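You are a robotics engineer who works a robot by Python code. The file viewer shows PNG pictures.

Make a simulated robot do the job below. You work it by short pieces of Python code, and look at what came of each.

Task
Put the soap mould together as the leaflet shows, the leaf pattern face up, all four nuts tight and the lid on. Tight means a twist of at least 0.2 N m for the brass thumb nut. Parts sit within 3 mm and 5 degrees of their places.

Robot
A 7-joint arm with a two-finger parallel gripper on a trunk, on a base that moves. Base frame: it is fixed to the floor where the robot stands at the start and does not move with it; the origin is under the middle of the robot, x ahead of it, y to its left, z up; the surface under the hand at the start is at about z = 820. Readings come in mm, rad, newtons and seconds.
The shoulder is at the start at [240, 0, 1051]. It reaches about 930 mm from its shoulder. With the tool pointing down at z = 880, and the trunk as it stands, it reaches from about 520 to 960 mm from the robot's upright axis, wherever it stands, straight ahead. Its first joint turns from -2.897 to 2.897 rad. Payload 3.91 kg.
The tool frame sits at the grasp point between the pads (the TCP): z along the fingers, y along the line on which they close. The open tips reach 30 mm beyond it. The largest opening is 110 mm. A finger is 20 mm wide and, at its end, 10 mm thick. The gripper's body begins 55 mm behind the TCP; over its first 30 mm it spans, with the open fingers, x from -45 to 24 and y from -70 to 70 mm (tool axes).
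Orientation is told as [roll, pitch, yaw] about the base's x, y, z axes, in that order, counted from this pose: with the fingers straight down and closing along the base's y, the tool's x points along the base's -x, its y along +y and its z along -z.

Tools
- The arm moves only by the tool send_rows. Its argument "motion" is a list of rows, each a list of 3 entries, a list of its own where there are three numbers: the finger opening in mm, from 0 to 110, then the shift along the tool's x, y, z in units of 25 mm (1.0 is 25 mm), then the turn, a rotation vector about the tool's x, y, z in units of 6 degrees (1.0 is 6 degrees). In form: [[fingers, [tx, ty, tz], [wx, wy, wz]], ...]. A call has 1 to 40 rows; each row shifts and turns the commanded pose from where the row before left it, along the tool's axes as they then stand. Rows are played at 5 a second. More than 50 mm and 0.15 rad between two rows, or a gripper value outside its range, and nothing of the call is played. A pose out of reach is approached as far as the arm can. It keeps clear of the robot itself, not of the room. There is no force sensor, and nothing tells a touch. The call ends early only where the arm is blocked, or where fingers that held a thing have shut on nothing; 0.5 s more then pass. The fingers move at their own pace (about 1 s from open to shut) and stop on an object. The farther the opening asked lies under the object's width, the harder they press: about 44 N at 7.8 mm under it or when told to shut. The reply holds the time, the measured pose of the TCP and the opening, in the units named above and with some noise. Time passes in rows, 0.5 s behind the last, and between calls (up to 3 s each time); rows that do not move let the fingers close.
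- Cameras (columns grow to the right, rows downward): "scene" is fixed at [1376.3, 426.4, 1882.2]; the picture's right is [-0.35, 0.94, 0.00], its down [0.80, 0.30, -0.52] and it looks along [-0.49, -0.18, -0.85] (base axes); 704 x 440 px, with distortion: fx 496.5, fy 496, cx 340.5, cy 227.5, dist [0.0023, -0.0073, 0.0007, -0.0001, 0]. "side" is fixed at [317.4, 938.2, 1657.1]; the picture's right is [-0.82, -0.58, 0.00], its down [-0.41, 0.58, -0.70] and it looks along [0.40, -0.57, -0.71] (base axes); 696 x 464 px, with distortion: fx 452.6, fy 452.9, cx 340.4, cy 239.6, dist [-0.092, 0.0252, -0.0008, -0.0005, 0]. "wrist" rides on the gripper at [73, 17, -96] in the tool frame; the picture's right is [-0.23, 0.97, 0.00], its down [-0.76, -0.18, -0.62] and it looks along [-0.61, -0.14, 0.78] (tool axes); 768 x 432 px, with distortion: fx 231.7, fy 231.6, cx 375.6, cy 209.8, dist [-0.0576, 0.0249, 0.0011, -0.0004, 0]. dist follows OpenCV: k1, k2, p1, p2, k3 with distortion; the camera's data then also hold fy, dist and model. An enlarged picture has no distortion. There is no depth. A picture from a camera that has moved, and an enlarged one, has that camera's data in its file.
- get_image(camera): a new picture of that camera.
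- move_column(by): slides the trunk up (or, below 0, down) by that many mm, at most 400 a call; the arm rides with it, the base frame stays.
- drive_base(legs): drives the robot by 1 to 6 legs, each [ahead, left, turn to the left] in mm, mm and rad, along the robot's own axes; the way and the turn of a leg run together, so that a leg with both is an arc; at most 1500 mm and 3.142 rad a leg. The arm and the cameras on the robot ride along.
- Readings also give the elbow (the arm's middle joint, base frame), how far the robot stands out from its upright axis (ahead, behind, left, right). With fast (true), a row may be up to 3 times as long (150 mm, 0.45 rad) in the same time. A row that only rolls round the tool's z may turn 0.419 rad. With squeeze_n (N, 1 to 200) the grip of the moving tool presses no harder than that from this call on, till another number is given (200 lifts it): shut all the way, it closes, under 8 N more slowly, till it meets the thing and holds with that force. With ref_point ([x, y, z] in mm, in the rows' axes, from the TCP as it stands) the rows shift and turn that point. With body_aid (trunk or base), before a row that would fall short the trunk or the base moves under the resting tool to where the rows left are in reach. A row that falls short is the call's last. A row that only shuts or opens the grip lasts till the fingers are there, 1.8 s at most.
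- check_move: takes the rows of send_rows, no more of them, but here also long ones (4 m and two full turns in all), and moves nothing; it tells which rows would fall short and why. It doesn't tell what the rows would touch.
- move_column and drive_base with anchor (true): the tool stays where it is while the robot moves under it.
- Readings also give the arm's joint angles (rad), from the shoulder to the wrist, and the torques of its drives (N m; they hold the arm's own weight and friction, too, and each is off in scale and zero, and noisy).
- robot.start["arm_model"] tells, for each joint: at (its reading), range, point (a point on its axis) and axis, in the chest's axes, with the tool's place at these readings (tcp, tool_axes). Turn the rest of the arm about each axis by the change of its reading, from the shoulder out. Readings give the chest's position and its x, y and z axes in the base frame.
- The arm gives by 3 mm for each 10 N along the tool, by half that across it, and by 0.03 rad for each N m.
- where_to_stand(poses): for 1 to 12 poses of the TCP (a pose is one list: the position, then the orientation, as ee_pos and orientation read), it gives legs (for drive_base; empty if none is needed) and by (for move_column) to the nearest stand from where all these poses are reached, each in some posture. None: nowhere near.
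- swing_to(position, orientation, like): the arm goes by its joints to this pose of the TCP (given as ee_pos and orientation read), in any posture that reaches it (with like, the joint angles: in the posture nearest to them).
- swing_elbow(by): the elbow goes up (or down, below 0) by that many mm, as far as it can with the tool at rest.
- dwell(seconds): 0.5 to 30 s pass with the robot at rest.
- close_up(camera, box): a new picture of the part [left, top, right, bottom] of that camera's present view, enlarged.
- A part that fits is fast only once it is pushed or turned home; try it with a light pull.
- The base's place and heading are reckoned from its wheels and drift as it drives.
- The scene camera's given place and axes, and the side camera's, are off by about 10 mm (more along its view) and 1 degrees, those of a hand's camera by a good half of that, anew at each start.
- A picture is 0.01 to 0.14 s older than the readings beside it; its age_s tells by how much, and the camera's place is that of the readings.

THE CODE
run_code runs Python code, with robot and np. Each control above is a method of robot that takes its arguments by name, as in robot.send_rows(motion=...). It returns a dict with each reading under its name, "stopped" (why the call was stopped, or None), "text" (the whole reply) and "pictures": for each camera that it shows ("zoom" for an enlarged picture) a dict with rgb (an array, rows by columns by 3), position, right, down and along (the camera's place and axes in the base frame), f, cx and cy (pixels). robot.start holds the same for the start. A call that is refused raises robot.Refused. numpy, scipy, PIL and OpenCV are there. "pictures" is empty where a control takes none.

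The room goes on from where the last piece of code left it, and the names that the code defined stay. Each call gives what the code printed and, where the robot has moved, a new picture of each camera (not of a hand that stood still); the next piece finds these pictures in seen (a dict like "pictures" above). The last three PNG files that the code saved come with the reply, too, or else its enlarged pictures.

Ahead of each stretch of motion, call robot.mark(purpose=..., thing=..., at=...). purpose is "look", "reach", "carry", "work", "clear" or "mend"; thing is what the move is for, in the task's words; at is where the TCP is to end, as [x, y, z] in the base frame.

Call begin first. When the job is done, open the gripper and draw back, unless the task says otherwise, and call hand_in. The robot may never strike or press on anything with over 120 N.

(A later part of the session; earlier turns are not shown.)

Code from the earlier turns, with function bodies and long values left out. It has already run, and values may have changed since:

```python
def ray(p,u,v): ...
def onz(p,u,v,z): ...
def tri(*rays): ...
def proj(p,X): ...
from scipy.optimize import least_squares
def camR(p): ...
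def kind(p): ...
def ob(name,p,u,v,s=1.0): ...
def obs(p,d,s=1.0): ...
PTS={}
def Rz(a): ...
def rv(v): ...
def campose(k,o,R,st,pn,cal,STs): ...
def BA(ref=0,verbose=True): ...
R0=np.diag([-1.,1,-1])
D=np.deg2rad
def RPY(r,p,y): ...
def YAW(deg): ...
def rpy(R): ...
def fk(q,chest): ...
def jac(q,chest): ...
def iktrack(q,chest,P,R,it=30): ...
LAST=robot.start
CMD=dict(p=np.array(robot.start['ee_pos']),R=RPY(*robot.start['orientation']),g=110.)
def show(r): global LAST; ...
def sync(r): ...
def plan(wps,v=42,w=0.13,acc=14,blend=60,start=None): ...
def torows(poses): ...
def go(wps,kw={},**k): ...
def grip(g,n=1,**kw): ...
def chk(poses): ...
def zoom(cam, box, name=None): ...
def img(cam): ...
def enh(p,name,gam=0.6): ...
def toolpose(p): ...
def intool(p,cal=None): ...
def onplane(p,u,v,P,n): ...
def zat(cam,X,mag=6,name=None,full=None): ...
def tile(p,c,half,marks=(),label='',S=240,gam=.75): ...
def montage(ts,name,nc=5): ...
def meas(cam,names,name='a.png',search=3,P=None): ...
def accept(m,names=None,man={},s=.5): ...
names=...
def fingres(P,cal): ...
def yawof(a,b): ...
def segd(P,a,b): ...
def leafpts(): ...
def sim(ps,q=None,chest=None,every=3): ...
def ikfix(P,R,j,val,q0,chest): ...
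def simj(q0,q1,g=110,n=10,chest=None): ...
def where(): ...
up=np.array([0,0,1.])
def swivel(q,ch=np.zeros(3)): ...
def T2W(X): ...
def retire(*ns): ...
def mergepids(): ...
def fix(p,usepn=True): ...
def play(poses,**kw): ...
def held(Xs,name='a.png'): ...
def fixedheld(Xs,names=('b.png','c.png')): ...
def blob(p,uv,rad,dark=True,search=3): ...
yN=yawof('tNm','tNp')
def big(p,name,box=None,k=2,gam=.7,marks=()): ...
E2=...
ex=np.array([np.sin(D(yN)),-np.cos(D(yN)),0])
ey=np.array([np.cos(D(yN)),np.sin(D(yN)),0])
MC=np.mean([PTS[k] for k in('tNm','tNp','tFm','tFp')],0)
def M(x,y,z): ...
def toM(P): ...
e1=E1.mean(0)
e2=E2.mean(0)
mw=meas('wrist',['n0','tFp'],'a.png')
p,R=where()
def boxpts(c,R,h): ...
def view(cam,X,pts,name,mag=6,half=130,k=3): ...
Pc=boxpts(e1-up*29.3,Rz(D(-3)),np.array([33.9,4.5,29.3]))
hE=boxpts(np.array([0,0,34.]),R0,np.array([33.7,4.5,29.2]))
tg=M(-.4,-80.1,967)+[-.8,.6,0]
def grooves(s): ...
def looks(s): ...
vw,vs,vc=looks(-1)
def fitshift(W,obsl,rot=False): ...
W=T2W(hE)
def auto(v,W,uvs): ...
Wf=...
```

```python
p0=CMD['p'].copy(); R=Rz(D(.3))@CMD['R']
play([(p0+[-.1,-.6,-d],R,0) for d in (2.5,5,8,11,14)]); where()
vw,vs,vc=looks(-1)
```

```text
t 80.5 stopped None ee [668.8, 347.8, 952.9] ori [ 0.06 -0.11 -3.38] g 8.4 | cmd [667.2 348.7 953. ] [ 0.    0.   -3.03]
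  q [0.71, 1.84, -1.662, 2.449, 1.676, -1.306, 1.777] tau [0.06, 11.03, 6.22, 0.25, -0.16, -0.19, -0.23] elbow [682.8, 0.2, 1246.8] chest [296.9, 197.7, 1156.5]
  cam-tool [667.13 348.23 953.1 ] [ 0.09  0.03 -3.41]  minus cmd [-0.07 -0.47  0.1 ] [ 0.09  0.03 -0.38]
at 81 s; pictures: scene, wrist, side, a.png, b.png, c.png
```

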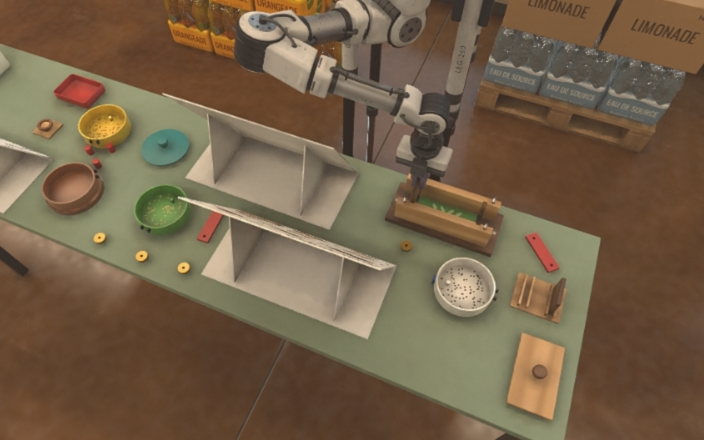

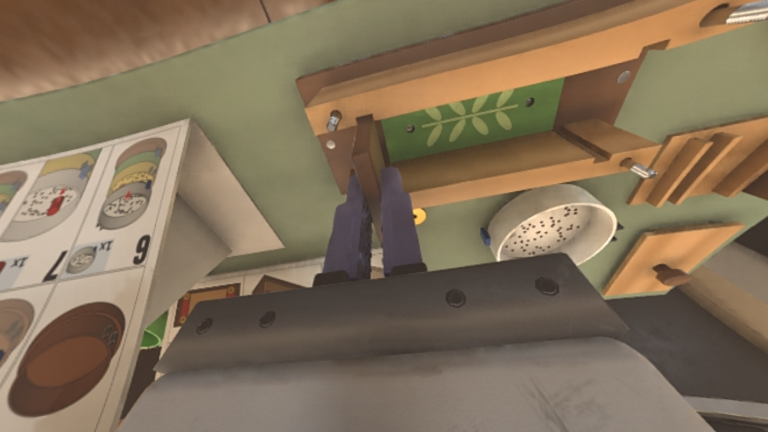

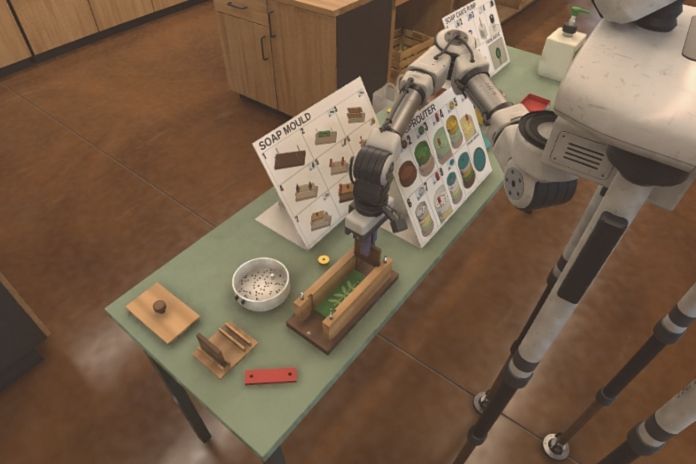

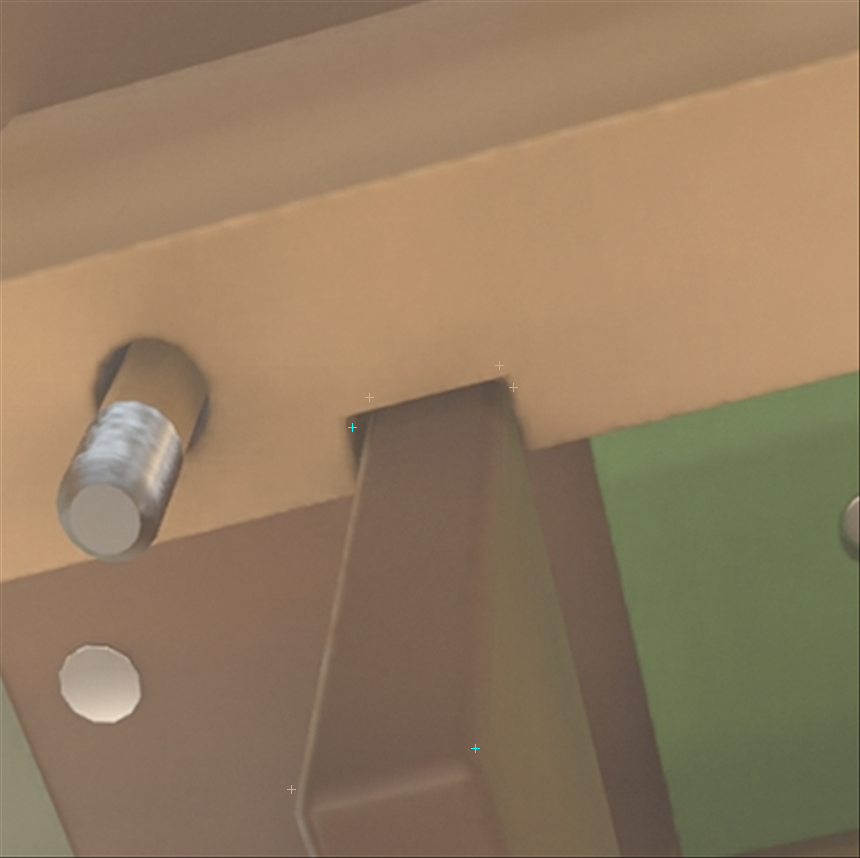

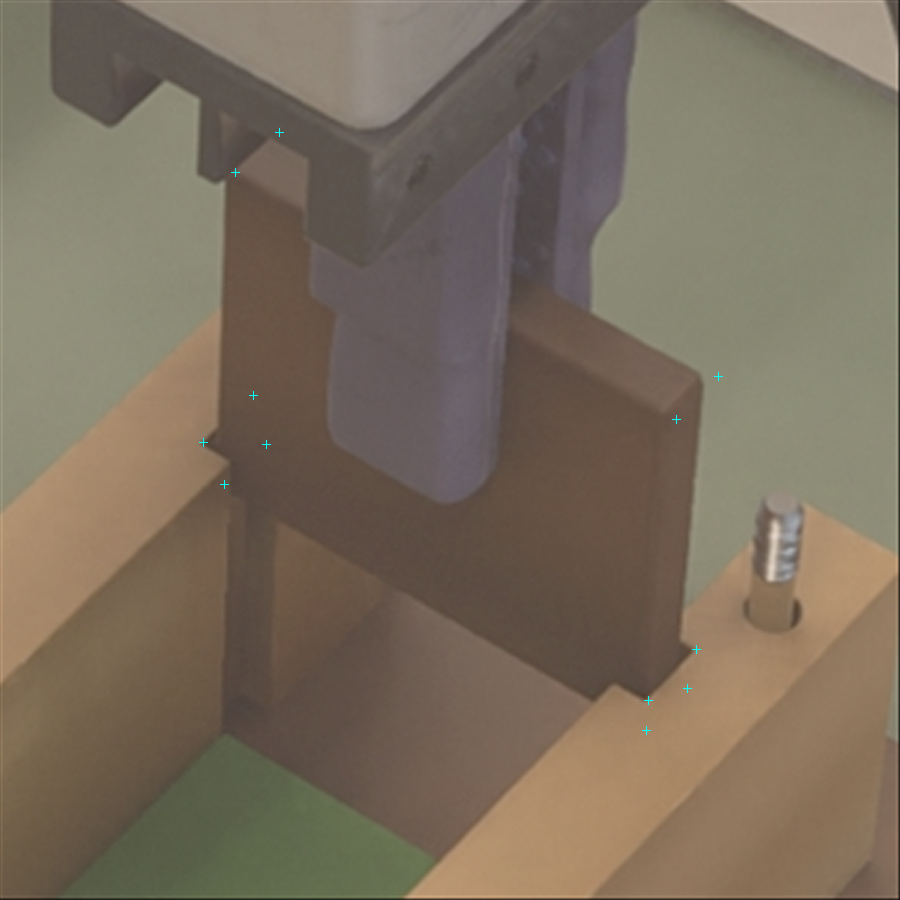

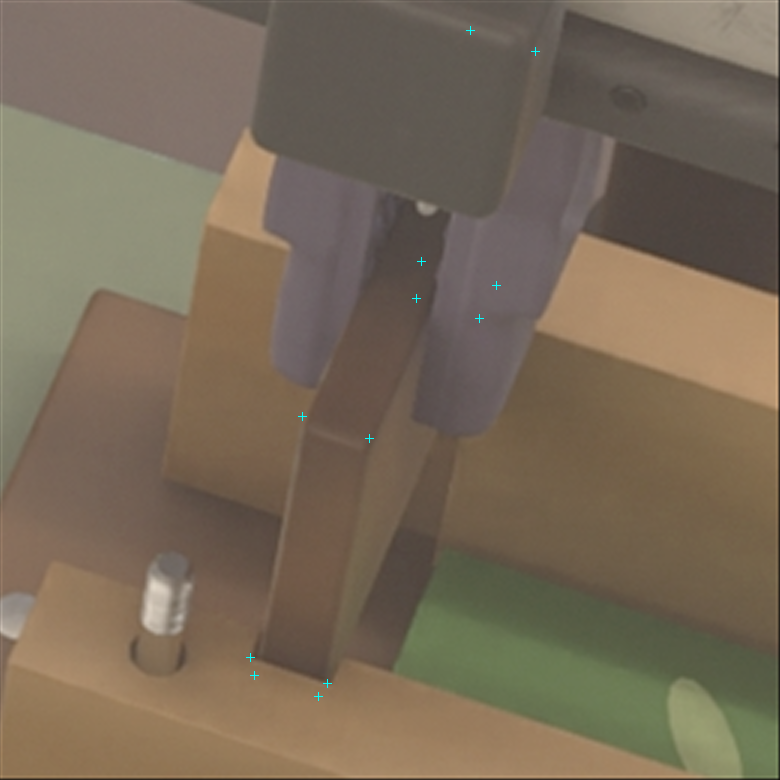

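```python
go([(CMD['p']+[0,-.2,-52],None,0)],v=14,acc=7); p,_=where()
assert p[2]<904.5
robot.mark(purpose="clear",thing="end plate",at=[668,349,985])
play([(CMD['p']+up*.5,CMD['R'],30)]*2)
robot.mark(purpose="reach",thing="second end plate",at=[float(e2[0]),float(e2[1]),890.])
go([((668,352,985),None,32),((e2[0]-1.8,e2[1]+.4,985),YAW(-3),32),((e2[0]-1.8,e2[1]+.4,935),None,32)],v=44,blend=45); where(); print(swivel(LAST['joint angles']))
vw=view('wrist',e2,E2,'a.png',mag=4,half=215,k=2); vs=view('side',M(0,-80,897),grooves(-1),'b.png',k=2)
```

```text
t 82.0 stopped None ee [666.1, 348.2, 901.8] ori [ 0.06  0.06 -2.98] g 8.4 | cmd [667.2 348.5 901. ] [ 0.    0.   -3.03]
  q [0.67, 1.777, -1.82, 2.442, 1.515, -1.251, 1.812] tau [0.07, 11.27, 5.73, 1.61, -0.2, -0.08, -0.23] elbow [696.7, 5.2, 1222.1] chest [296.9, 197.6, 1156.7]
  cam-tool [666.04 347.37 902.34] [ 0.14 -0.01 -3.04]  minus cmd [-1.16 -1.14  1.34] [ 0.14 -0.02 -0.01]
t 83.2 stopped None ee [667.0, 347.9, 901.4] ori [ 0.06 -0.06 -2.98] g 30.3 | cmd [667.2 348.5 901.5] [ 0.    0.   -3.03]
  q [0.668, 1.777, -1.822, 2.442, 1.51, -1.251, 1.813] tau [0.42, 11.72, 6.42, 1.53, -0.1, -0.19, -0.26] elbow [696.8, 4.4, 1219.3] chest [296.9, 197.7, 1156.7]
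t 86.8 stopped None ee [809.1, 709.9, 935.0] ori [ 0.06 -0.06 -2.98] g 30.3 | cmd [807.82 711.49 935.  ] [ 0.  0. -3.]
  q [-0.375, 1.658, -1.772, 1.054, 1.745, -1.44, 1.464] tau [0.81, 20.72, 7.11, 0.02, -0.15, -0.08, -0.24] elbow [718.8, 362.0, 1180.4] chest [296.9, 197.6, 1156.6]
  cam-tool [807.5  709.23 935.16] [ 0.11 -0.02 -2.95]  minus cmd [-0.32 -2.26  0.16] [ 0.11 -0.03  0.05]
77.53145645678939
at 87 s; pictures: scene, wrist, side, a.png, b.png
```

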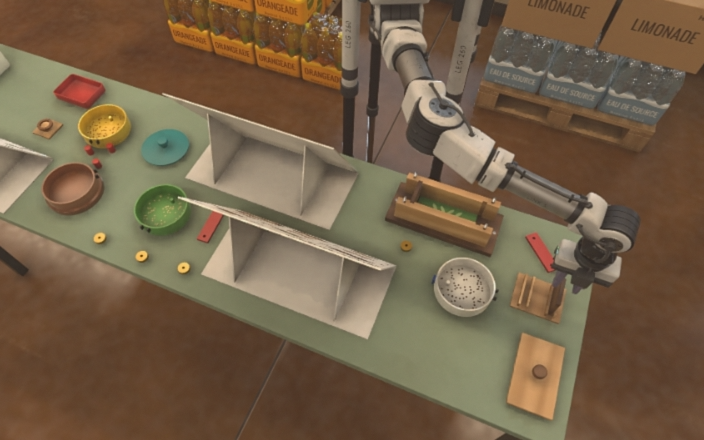

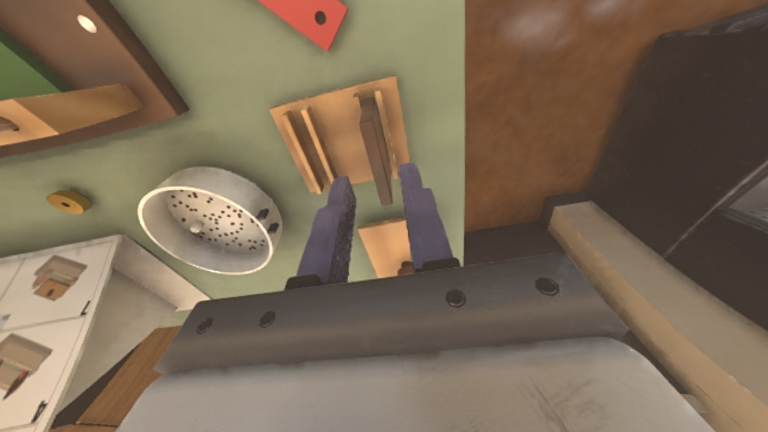

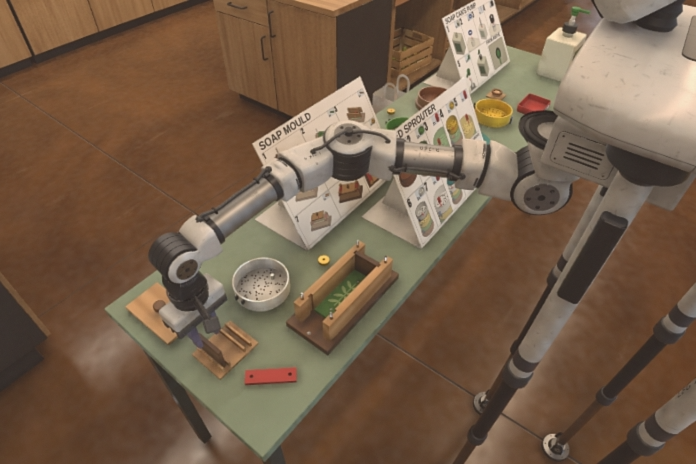

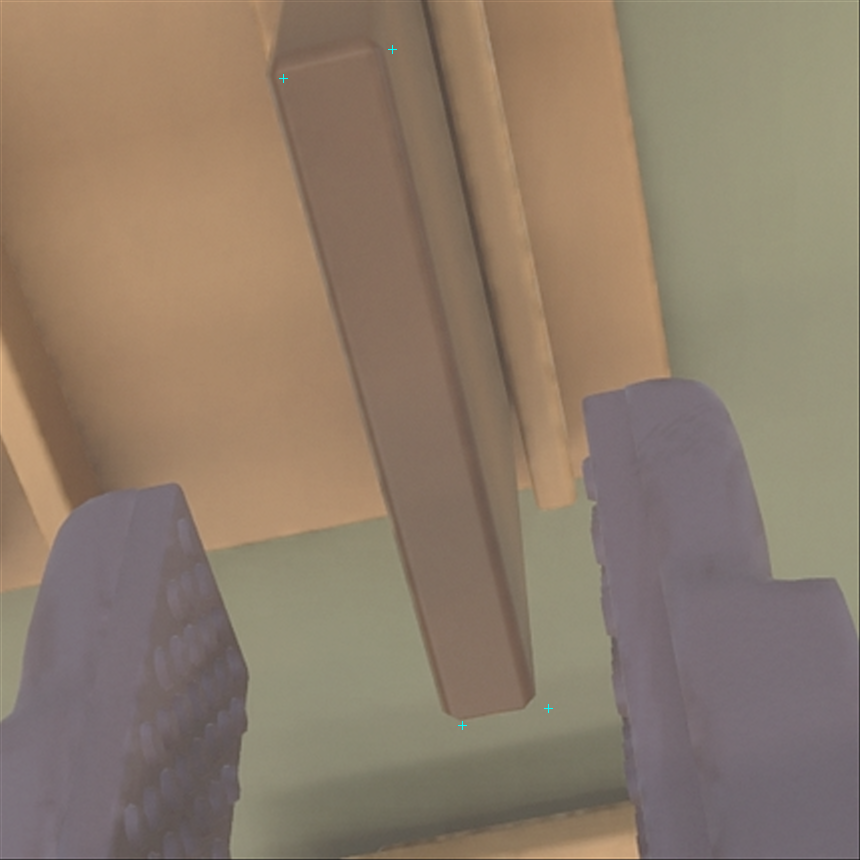

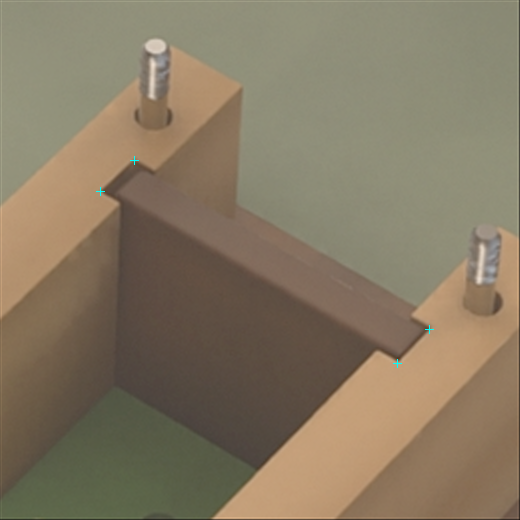

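```python
mw=meas('wrist',['n0','sp','b1a'],'a.png'); accept(mw,['sp','b1a'])
go([(CMD['p']+[1,.8,-45.5],None,32)],v=22,acc=10); grip(0); p,R=where()
assert 7.5<LAST['gripper_width']<9.5
tg=M(-.4,80.1,967)+[-.9,.2,0]
robot.mark(purpose="carry",thing="second end plate",at=[float(tg[0]),float(tg[1]),902.])
go([(CMD['p']+up*115,None,0),((tg[0],tg[1],1010),YAW(yN-90),0),(tg,None,0)],v=40,acc=11,blend=55); where(); print(swivel(LAST['joint angles']))
vw,vs,vc=looks(1)
```

```text
t 88.2 stopped None ee [809.4, 711.6, 888.5] ori [ 0.06 -0.06 -2.98] g 30.3 | cmd [808.82 712.29 889.5 ] [ 0.  0. -3.]
  q [-0.394, 1.597, -1.812, 1.021, 1.719, -1.379, 1.454] tau [0.93, 20.98, 7.11, 0.08, -0.2, -0.16, -0.24] elbow [715.1, 365.7, 1156.0] chest [296.8, 197.8, 1157.0]
t 89.2 stopped None ee [809.5, 711.3, 888.8] ori [ 0.06 -0.06 -2.98] g 8.5 | cmd [808.82 712.29 889.5 ] [ 0.  0. -3.]
  q [-0.393, 1.597, -1.812, 1.025, 1.719, -1.379, 1.454] tau [0.22, 20.37, 6.68, -0.11, -0.07, -0.16, -0.28] elbow [717.6, 368.6, 1157.4] chest [296.9, 197.7, 1157.0]
  cam-tool [808.34 711.23 888.42] [ 0.14 -0.07 -3.06]  minus cmd [-0.48 -1.06 -1.08] [ 0.13 -0.08 -0.06]
t 92.2 stopped None ee [677.4, 510.2, 967.2] ori [ 0.06  0.11 -3.44] g 8.4 | cmd [676.51 508.83 967.  ] [ 0.    0.   -3.33]
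  q [0.208, 1.84, -1.682, 2.1, 1.752, -1.34, 1.92] tau [0.86, 12.67, 7.53, -0.08, -0.2, -0.07, -0.22] elbow [746.5, 160.3, 1249.8] chest [297.0, 197.7, 1156.1]
  cam-tool [677.   508.02 967.49] [ 0.15  0.11 -3.42]  minus cmd [ 0.5  -0.82  0.49] [ 0.15  0.1  -0.09]
73.4938301801001
at 92 s; pictures: scene, wrist, side, a.png, b.png, c.png
```

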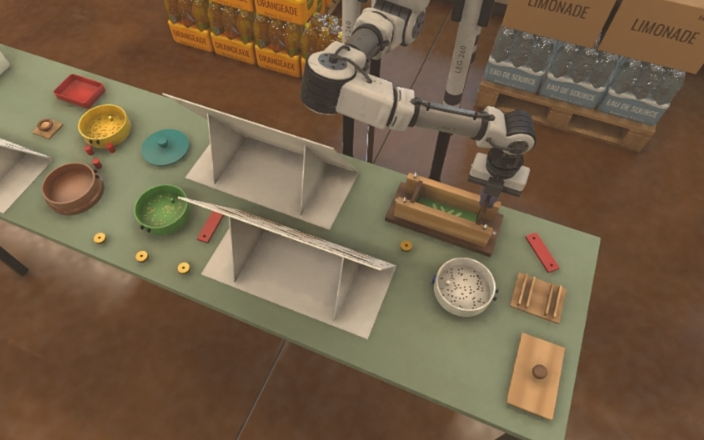

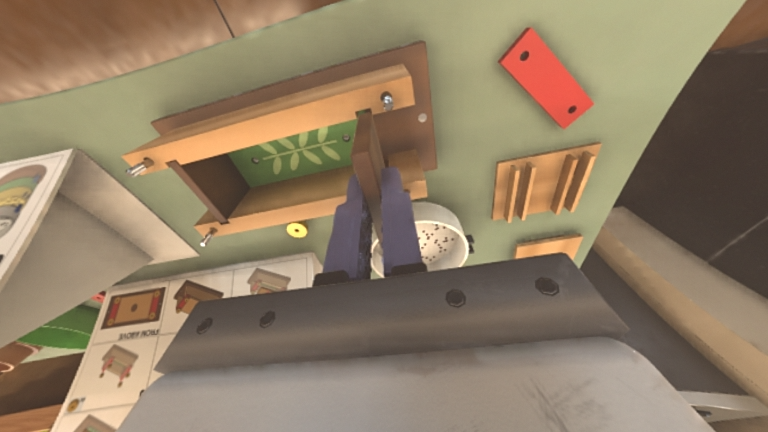

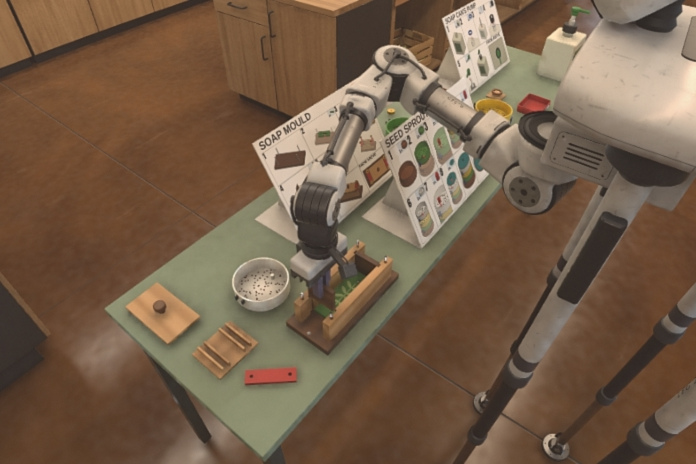

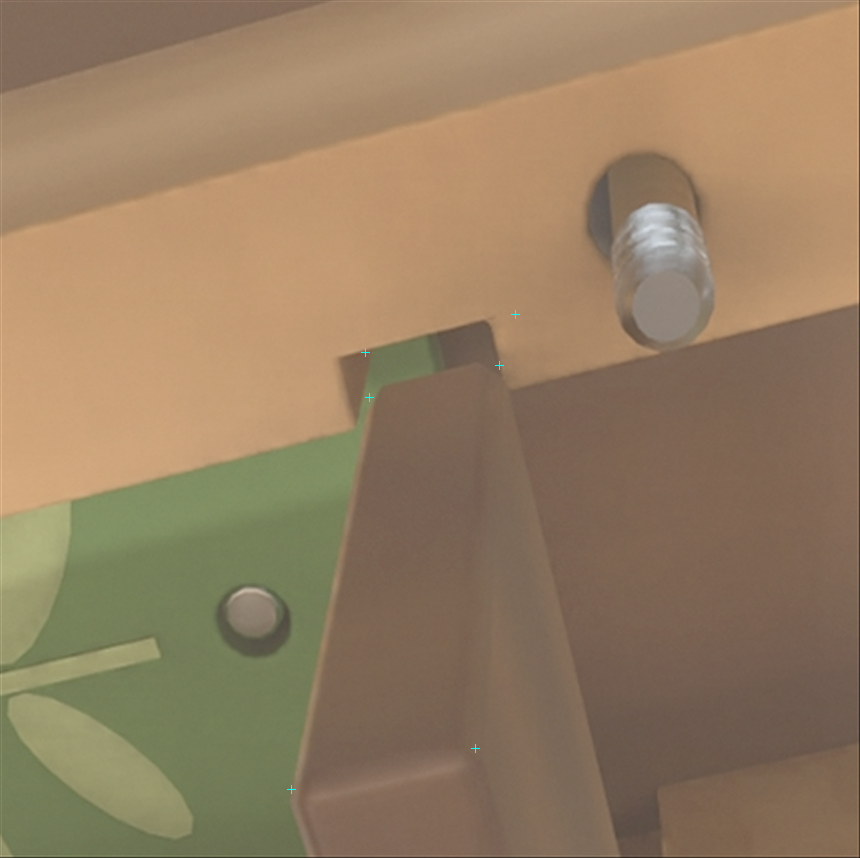

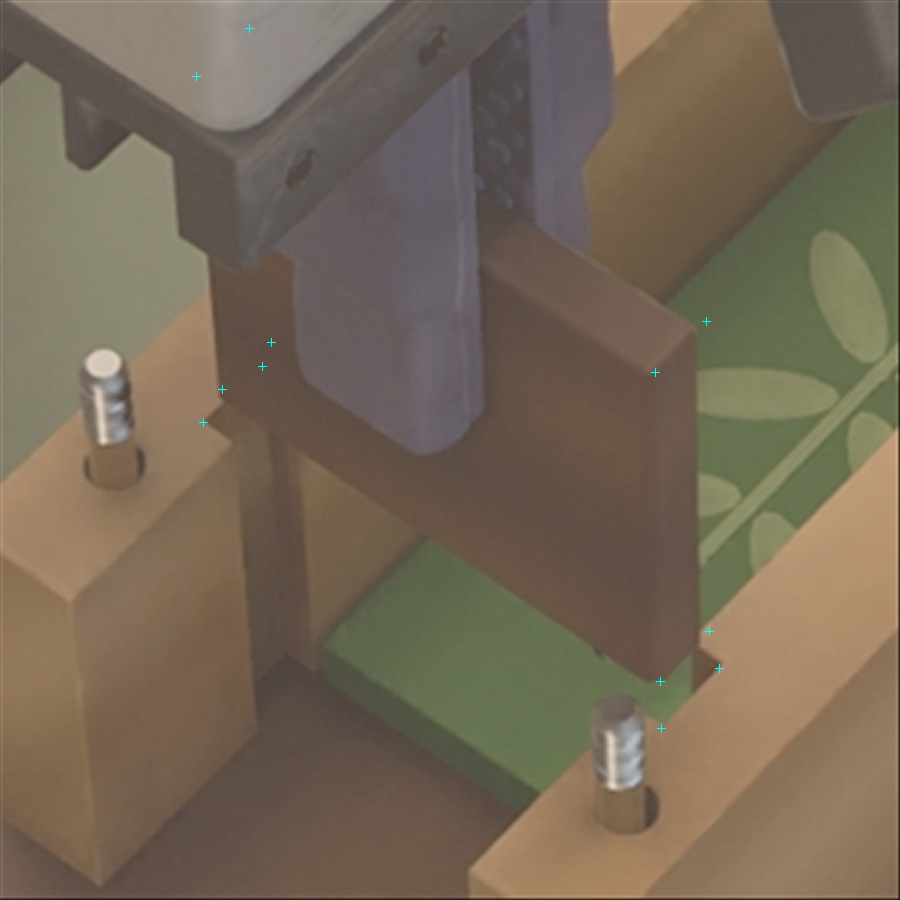

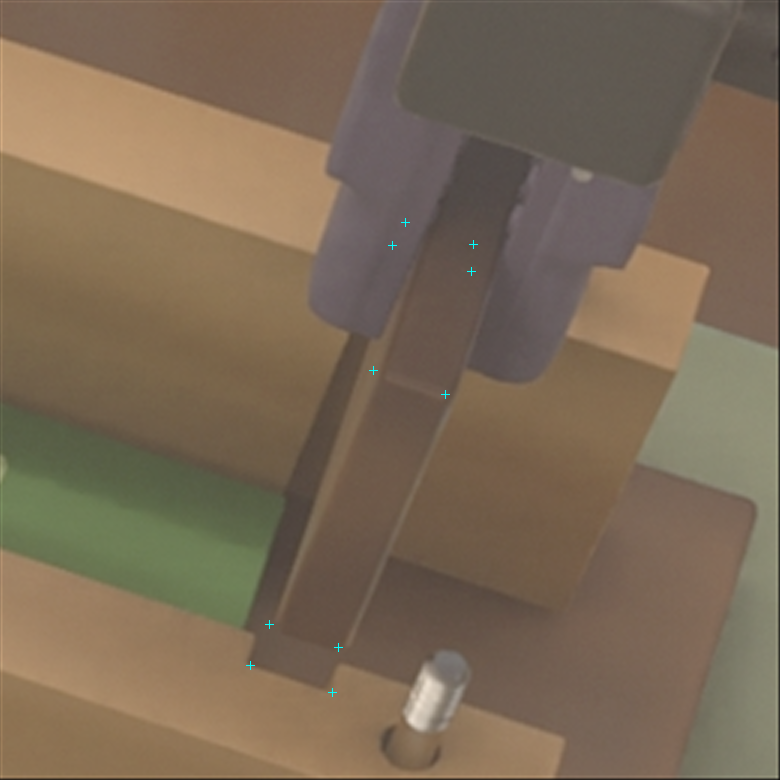

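```python
W=T2W(hE)
Wf=fitshift(W,auto(vs,W,[(646,379),(697,328),(218,396),(651,686),(700,636)])+auto(vc,W,[(381,377),(453,400),(277,630),(346,653)]))
c=toM(Wf).mean(0); print(toM(Wf)[4:],c)
mw=meas('wrist',['n0','sp','b1a','b1b','tNp','tNm','tFm'],'c.png')
d=ex*(-.35-c[0])+ey*(80.15-c[1]); print(d)
p0=CMD['p'].copy(); R=CMD['R']
play([(p0+d*.85-up*z,R,0) for z in (2.5,5,8,11,14)]); where()
vs=view('side',M(0,80,915),grooves(1),'b.png',half=150,k=2)
```

```text
shift [ 0.36  1.13 -0.26 -0.86  1.01 -0.53] rms 1.277024189672064
[[-34.32  76.32 904.12]
 [-34.31  85.32 904.13]
 [ 33.09  85.18 903.94]
 [ 33.07  76.18 903.93]] [ -0.53  80.7  933.23]
[ 0.15 -0.56  0.  ]
t 93.5 stopped None ee [677.9, 507.1, 953.7] ori [ 0.06  0.11 -3.44] g 8.5 | cmd [676.64 508.36 953.  ] [ 0.    0.   -3.33]
  q [0.204, 1.822, -1.707, 2.107, 1.723, -1.328, 1.929] tau [0.87, 13.0, 7.81, 0.26, -0.19, -0.08, -0.23] elbow [746.1, 157.5, 1240.0] chest [296.9, 197.7, 1156.1]
  cam-tool [676.92 506.87 954.13] [ 0.03  0.02 -3.46]  minus cmd [ 0.28 -1.49  1.13] [ 0.04  0.02 -0.13]
at 94 s; pictures: scene, wrist, side, c.png, b.png
```

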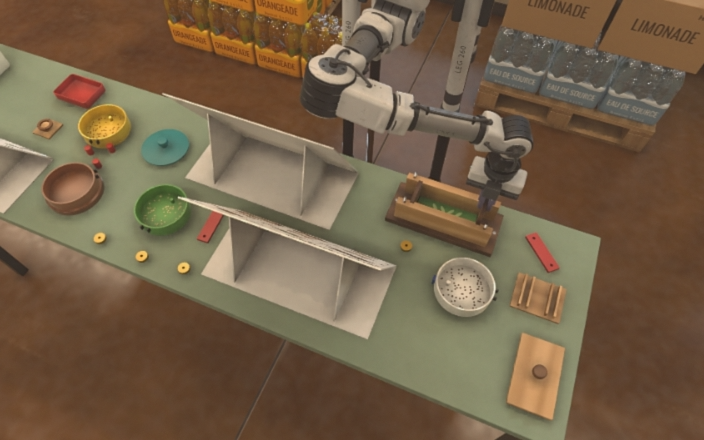

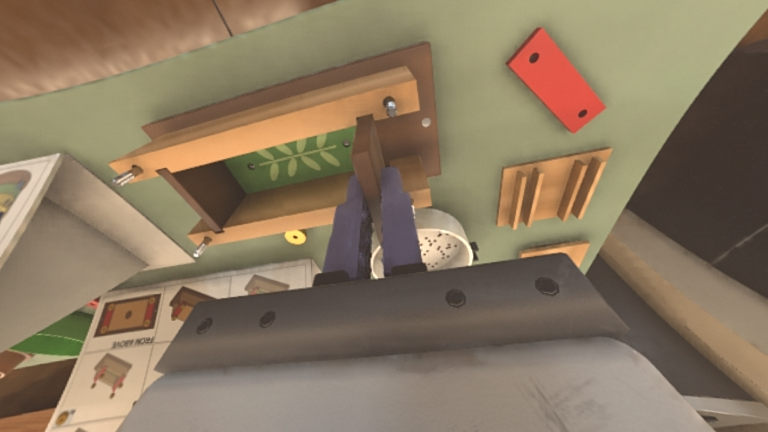

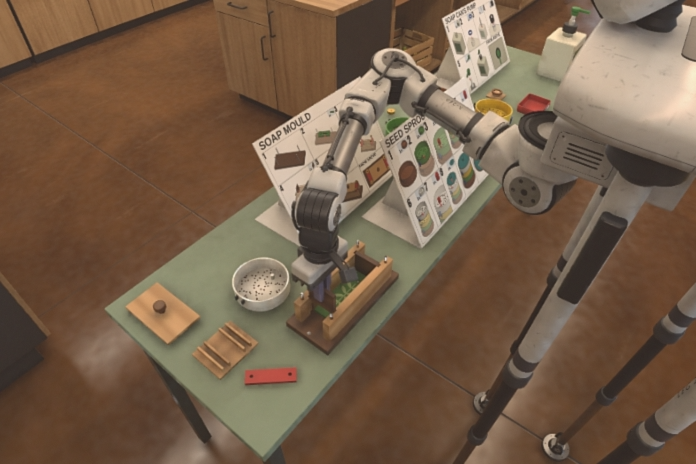

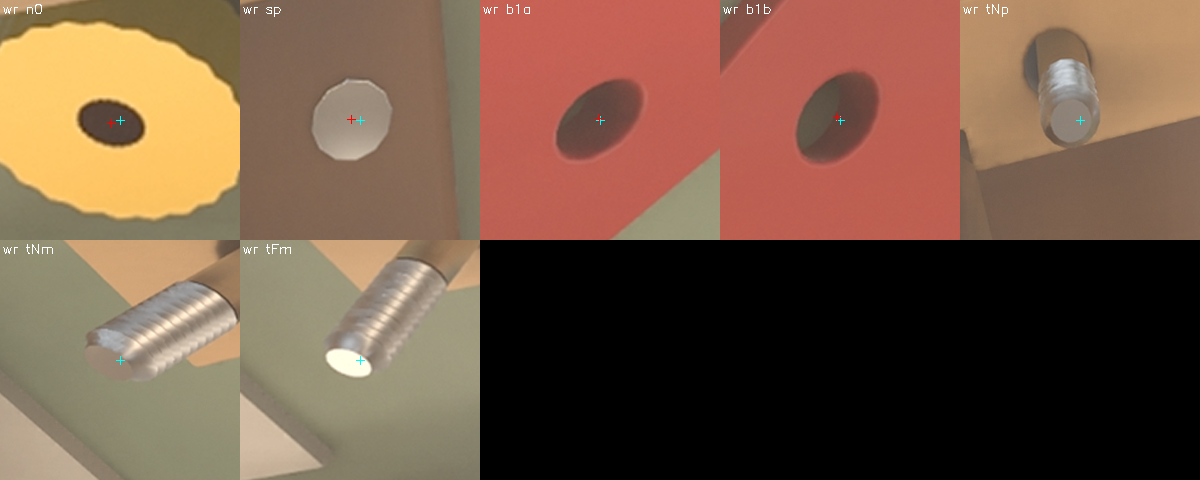

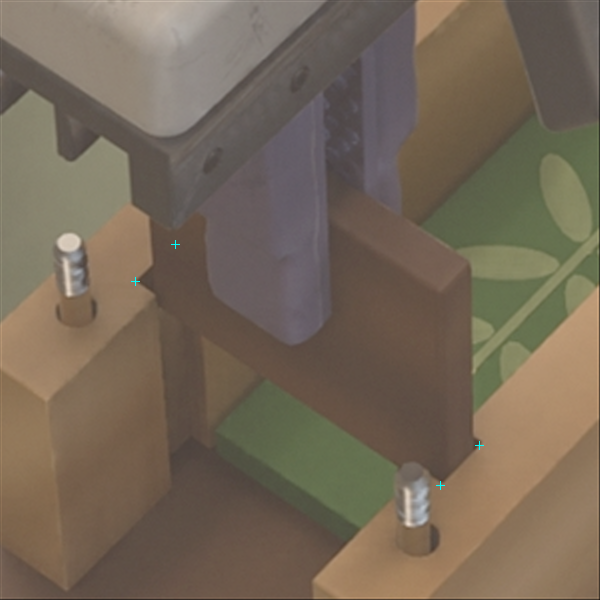

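```python
accept(mw,['n0','sp','b1a','b1b'],dict(tNp=(1069,121),tNm=(109,361),tFm=(349,362.5)))
go([(CMD['p']+[0,.4,-52.5],None,0)],v=14,acc=7); p,_=where()
assert p[2]<904
BA(ref=2)
for k in names[6:]: print(k,PTS[k])
b1=(PTS['b1a']+PTS['b1b'])/2; y1=yawof('b1b','b1a'); print(b1,y1)
robot.mark(purpose="clear",thing="second end plate",at=[677,509,975])
play([(CMD['p']+up*.5,CMD['R'],30)]*2)
robot.mark(purpose="reach",thing="red bar",at=[float(b1[0]),float(b1[1]),850.])
go([((677,511,980),None,34),((b1[0]-1,b1[1],980),YAW(y1),46),((b1[0]-1,b1[1],885),None,46)],v=42,blend=40); where(); print(swivel(LAST['joint angles']))
mw=meas('wrist',['b1a','b1b'],'a.png'); vw=view('wrist',b1,[],'b.png',mag=2.2,half=215,k=2); vs=view('side',M(0,80,897),grooves(1),'c.png',k=2)
```

```text
t 95.2 stopped None ee [678.0, 508.5, 902.9] ori [ 0.    0.11 -3.44] g 8.5 | cmd [676.64 508.76 900.5 ] [ 0.    0.   -3.33]
  q [0.171, 1.759, -1.824, 2.089, 1.613, -1.26, 1.951] tau [0.44, 13.13, 7.88, 0.61, -0.11, -0.12, -0.3] elbow [754.5, 173.0, 1210.6] chest [296.3, 197.6, 1156.4]
  cam-tool [677.31 508.03 900.76] [-0.02  0.09 -3.41]  minus cmd [ 0.68 -0.73  0.26] [-0.02  0.09 -0.08]
rms 0.2785775579349507 
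 {'scene': array([-2.98,  7.37,  4.52, -0.95, -6.35, 14.33]), 'side': array([ -8.21,  -7.1 , -11.67,  -8.84,   1.25,  -0.74]), 'wrist': array([ -0.09,  -5.44,  -1.27, -13.76,  -9.21,   1.95])} {0: array([ 3.25,  1.31, -0.19]), 1: array([-0.53, -1.57,  1.32]), 2: array([-0., -0.,  0.])}
b1a [716.37 696.6  827.46]
b1b [656.08 647.21 827.42]
b2a [ 917.92 -112.71  827.44]
b2b [ 840.04 -113.44  827.44]
n0 [781.81 361.92 833.75]
n1 [1013.99 -115.22  833.75]
n2 [1019.75 -225.33  833.75]
n3 [1010.24 -350.44  833.75]
sm [665.24 303.26 838.3 ]
sp [679.62 552.7  838.3 ]
pm [669.58 378.06 842.57]
pp [675.34 477.74 842.57]
tNm [627.91 333.57 917.69]
tNp [639.15 526.84 917.73]
tFm [705.78 328.97 917.71]
tFp [716.89 522.59 917.74]
[686.22 671.91 827.44] 39.32769466789835
t 96.2 stopped None ee [678.1, 508.5, 902.7] ori [ 0.    0.11 -3.44] g 30.3 | cmd [676.64 508.76 901.  ] [ 0.    0.   -3.33]
  q [0.171, 1.759, -1.824, 2.089, 1.613, -1.26, 1.951] tau [0.39, 13.7, 7.85, 0.79, -0.11, -0.16, -0.26] elbow [754.5, 173.0, 1210.6] chest [296.4, 197.6, 1156.3]
t 99.0 stopped None ee [685.4, 672.7, 884.4] ori [ 0.06  0.   39.3 ] g 44.3 | cmd [685.22 671.91 885.  ] [ 0.    0.   39.33]
  q [-0.255, 1.635, -1.808, 1.569, 1.635, -1.335, 1.127] tau [0.73, 16.99, 8.48, 0.77, -0.2, -0.11, -0.24] elbow [736.7, 322.3, 1172.7] chest [296.4, 197.6, 1155.9]
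  cam-tool [685.96 671.32 884.17] [-0.15 -0.12 39.34]  minus cmd [ 0.74 -0.59 -0.83] [-0.04 -0.19  0.01]
77.71308409973219
at 99 s; pictures: scene, wrist, side, a.png, b.png, c.png
```

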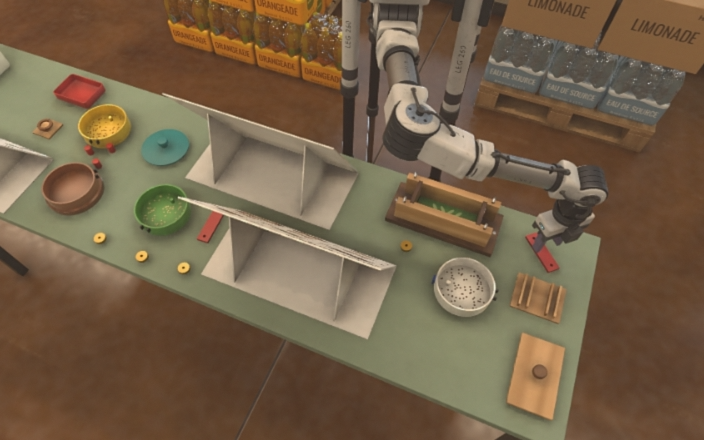

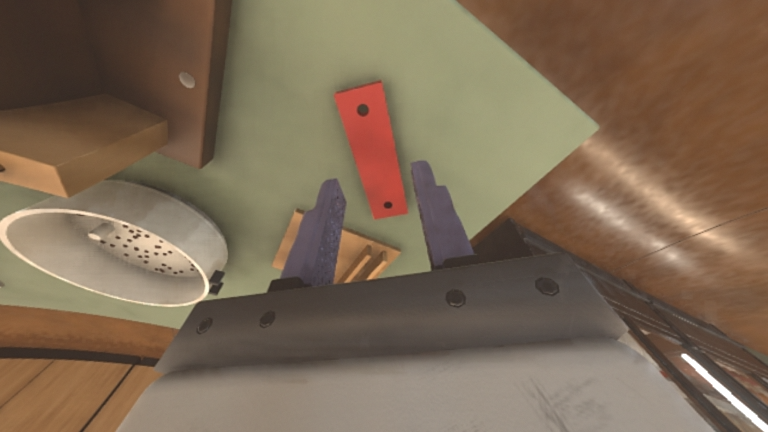

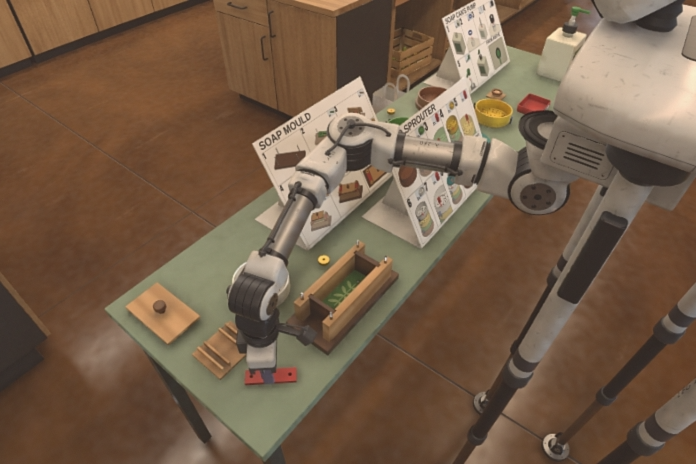

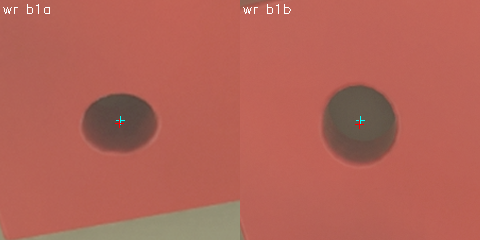

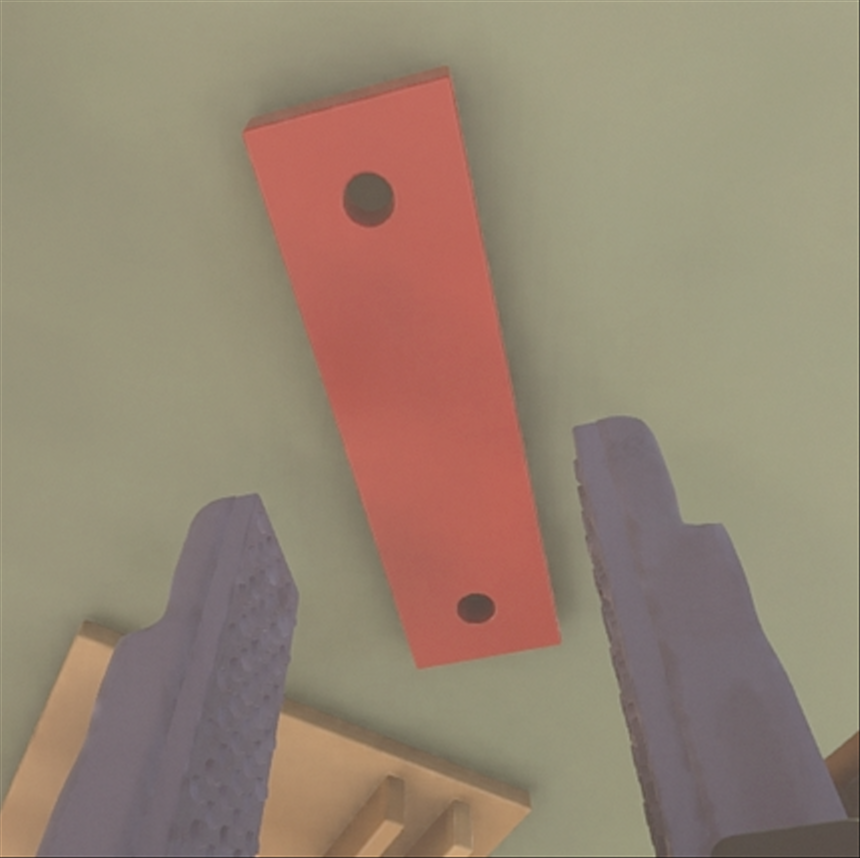

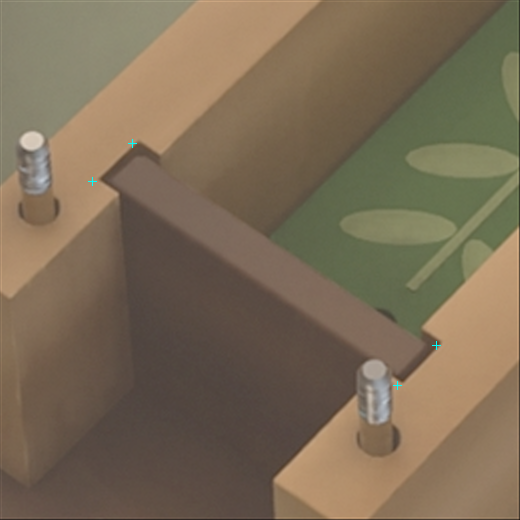

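```python
accept(mw)
def setM():
    global MC,ex,ey,yN
    yN=(yawof('tNm','tNp')+yawof('tFm','tFp'))/2
    ex=np.array([np.sin(D(yN)),-np.cos(D(yN)),0]); ey=np.array([np.cos(D(yN)),np.sin(D(yN)),0]); MC=np.mean([PTS[k] for k in('tNm','tNp','tFm','tFp')],0); MC[2]=0
setM()
cs=np.array([onz(vw,*uv,827.4) for uv in [(242,133),(452,76),(562,644),(418,670)]]); print(np.linalg.norm(cs-np.roll(cs,1,0),axis=1),cs.mean(0))
go([(CMD['p']+[.3,.5,-35.2],None,44)],v=16,acc=8); p,R=where()
grip(0); p,R=where()
hb=held([(39,0,p[2]-827.2),(-39,0,p[2]-827.2)]); print(np.linalg.norm(hb[0]-hb[1])); view('side',b1,[],'b.png',k=2);
```

```text
[103.62  30.06 103.44  29.7 ] [686.58 672.15 827.4 ]
t 100.3 stopped None ee [687.4, 671.3, 850.8] ori [ 0.06  0.   39.3 ] g 44.3 | cmd [685.52 672.41 849.8 ] [ 0.    0.   39.33]
  q [-0.265, 1.58, -1.84, 1.545, 1.587, -1.302, 1.126] tau [0.14, 17.06, 8.41, 0.88, -0.19, -0.1, -0.29] elbow [733.3, 325.0, 1147.7] chest [296.4, 197.6, 1155.9]
  cam-tool [685.84 671.71 850.91] [-0.09 -0.01 39.37]  minus cmd [ 0.32 -0.7   1.11] [-0.06 -0.07  0.04]
t 101.3 stopped None ee [687.4, 671.4, 850.9] ori [ 0.06  0.   39.3 ] g 28.8 | cmd [685.52 672.41 849.8 ] [ 0.    0.   39.33]
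  q [-0.265, 1.58, -1.84, 1.545, 1.585, -1.302, 1.126] tau [0.12, 17.16, 8.26, 0.89, -0.08, -0.16, -0.27] elbow [733.3, 325.0, 1147.7] chest [296.4, 197.6, 1155.9]
  cam-tool [685.88 671.84 851.05] [-0.1  -0.04 39.38]  minus cmd [ 0.36 -0.57  1.25] [-0.05 -0.09  0.05]
h0 [38.28 -0.12 23.85]
h1 [-40.34  -0.12  23.85]
78.62077752264953
at 101 s; pictures: scene, wrist, side, a.png, b.png
```

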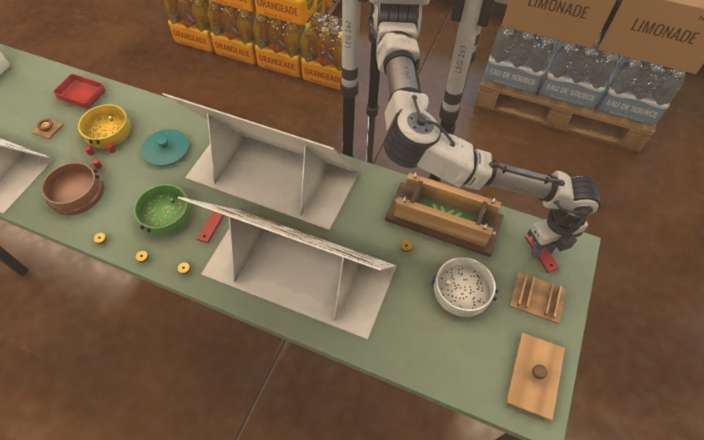

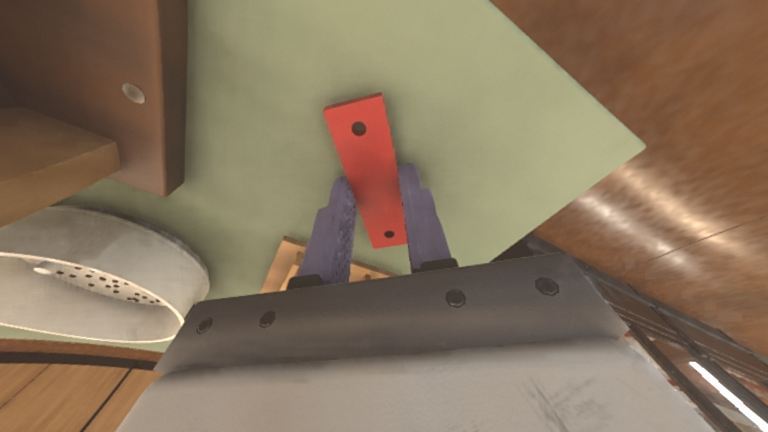

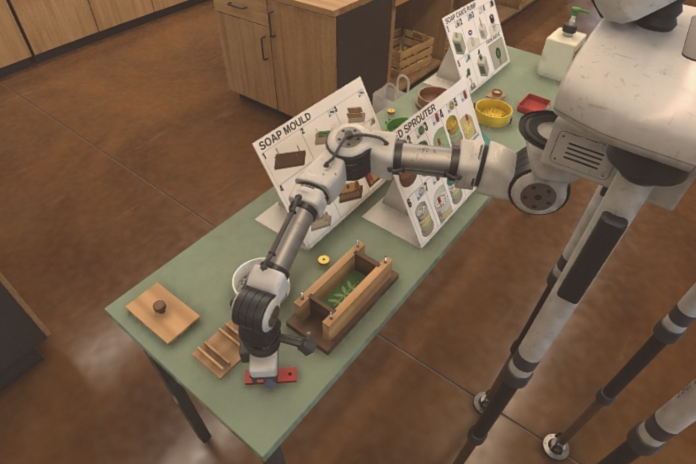

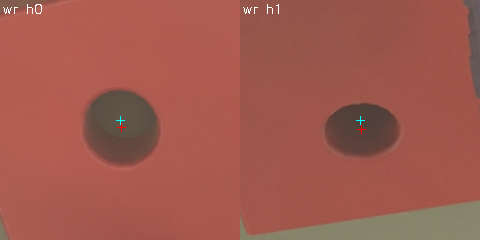

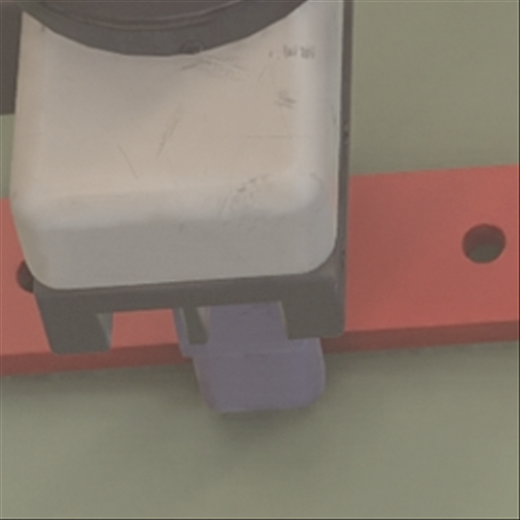

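```python
hb=held([(39,0,22.9),(-39,0,22.9)])
tg=M(0,96.7,952)+[-1.2,0,0]
robot.mark(purpose="carry",thing="red bar",at=[float(tg[0]),float(tg[1]),927.])
go([(CMD['p']+up*130,None,0),((tg[0],tg[1],985),YAW(yN-90),0),(tg,None,0)],v=34,acc=8,blend=45); where()
held(hb); m1,m2=fixedheld(hb); print(PTS['tNp'],PTS['tFp'])
```

```text
h0 [38.6   0.05 22.9 ]
h1 [-39.38   0.03  22.9 ]
t 104.4 stopped None ee [677.3, 523.6, 952.3] ori [ 0.06  0.29 -3.27] g 28.8 | cmd [676.81 524.53 952.  ] [ 0.    0.   -3.31]
  q [0.159, 1.812, -1.716, 2.059, 1.724, -1.33, 1.923] tau [0.37, 13.66, 8.23, 0.26, -0.16, -0.07, -0.23] elbow [746.4, 178.7, 1237.3] chest [296.6, 197.4, 1155.3]
  cam-tool [677.96 522.61 951.06] [ 0.08  0.38 -3.36]  minus cmd [ 1.15 -1.93 -0.94] [ 0.1   0.38 -0.05]
h0 [38.68 -0.03 22.9 ]
h1 [-39.49  -0.08  22.9 ]
h0 pred [639.28 524.95 928.42] | side [0.26 0.01 0.  ]
h1 pred [717.13 520.37 927.9 ] | scene [-0.85  0.88  0.  ] | side [ 8.4   5.58 -0.  ] | tri [721.85 524.26 932.16] 4.13
[639.15 526.84 917.73] [716.89 522.59 917.74]
at 104 s; pictures: scene, wrist, side, a.png, b.png, c.png
```

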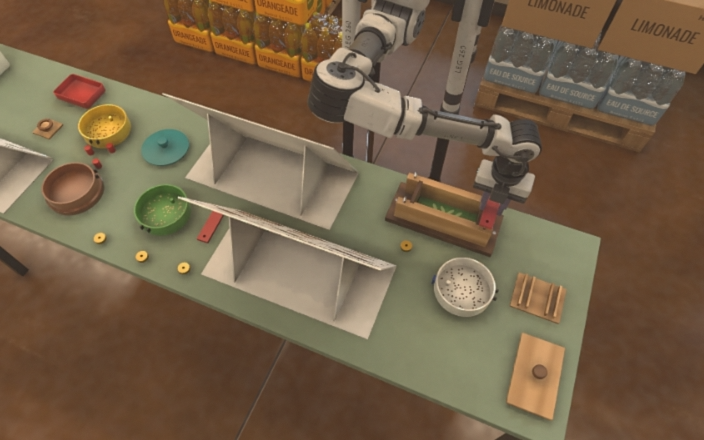

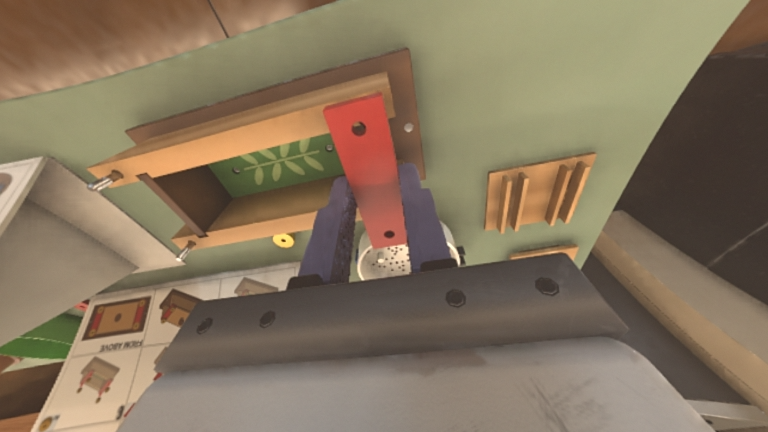

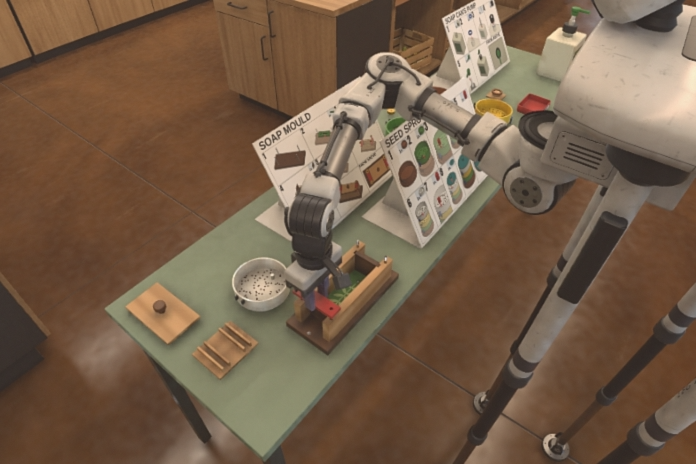

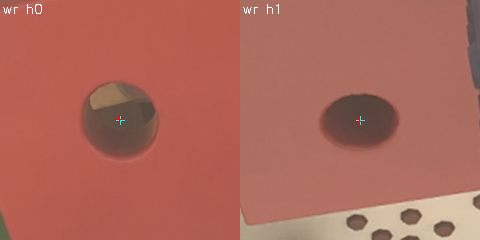

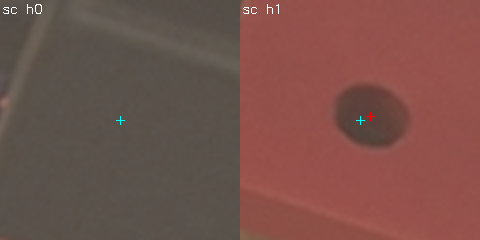

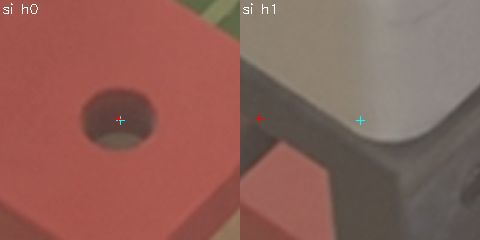

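```python
W=T2W(hb); Wf=fitshift(W,[(fix(m1['h1']['p']),1,m1['h1']['uv']),(fix(m2['h0']['p']),0,m2['h0']['uv'])]); err=Wf-[PTS['tNp'],PTS['tFp']]; print(err)
d=-err.mean(0); d[2]=0
p0=CMD['p'].copy(); R=rv(D(np.array([0,-.25,0])))@CMD['R']
play([(p0+d*.9-up*z,R,0) for z in (1.5,4,7,10)]); p,_=where()
held(hb)
assert p[2]-CMD['p'][2]<2
```

```text
shift [-0.17  0.7   1.07  0.    0.03  0.1 ] rms 0.1651096148800004
[[-0.04 -1.2  11.76]
 [ 0.08 -1.52 11.22]]
t 105.5 stopped None ee [677.8, 525.5, 942.7] ori [ 0.23 -0.23 -3.21] g 28.8 | cmd [676.79 525.76 942.  ] [ 0.01 -0.25 -3.31]
  q [0.15, 1.81, -1.744, 2.059, 1.702, -1.306, 1.934] tau [0.87, 13.6, 8.47, 0.26, -0.18, -0.09, -0.22] elbow [747.1, 181.3, 1234.4] chest [296.7, 197.5, 1155.4]
  cam-tool [678.61 523.71 941.42] [ 0.29 -0.04 -3.28]  minus cmd [ 1.82 -2.05 -0.58] [0.29 0.2  0.02]
h0 [38.64 -0.01 22.9 ]
h1 [-39.54  -0.03  22.9 ]
at 106 s; pictures: scene, wrist, side, a.png
```

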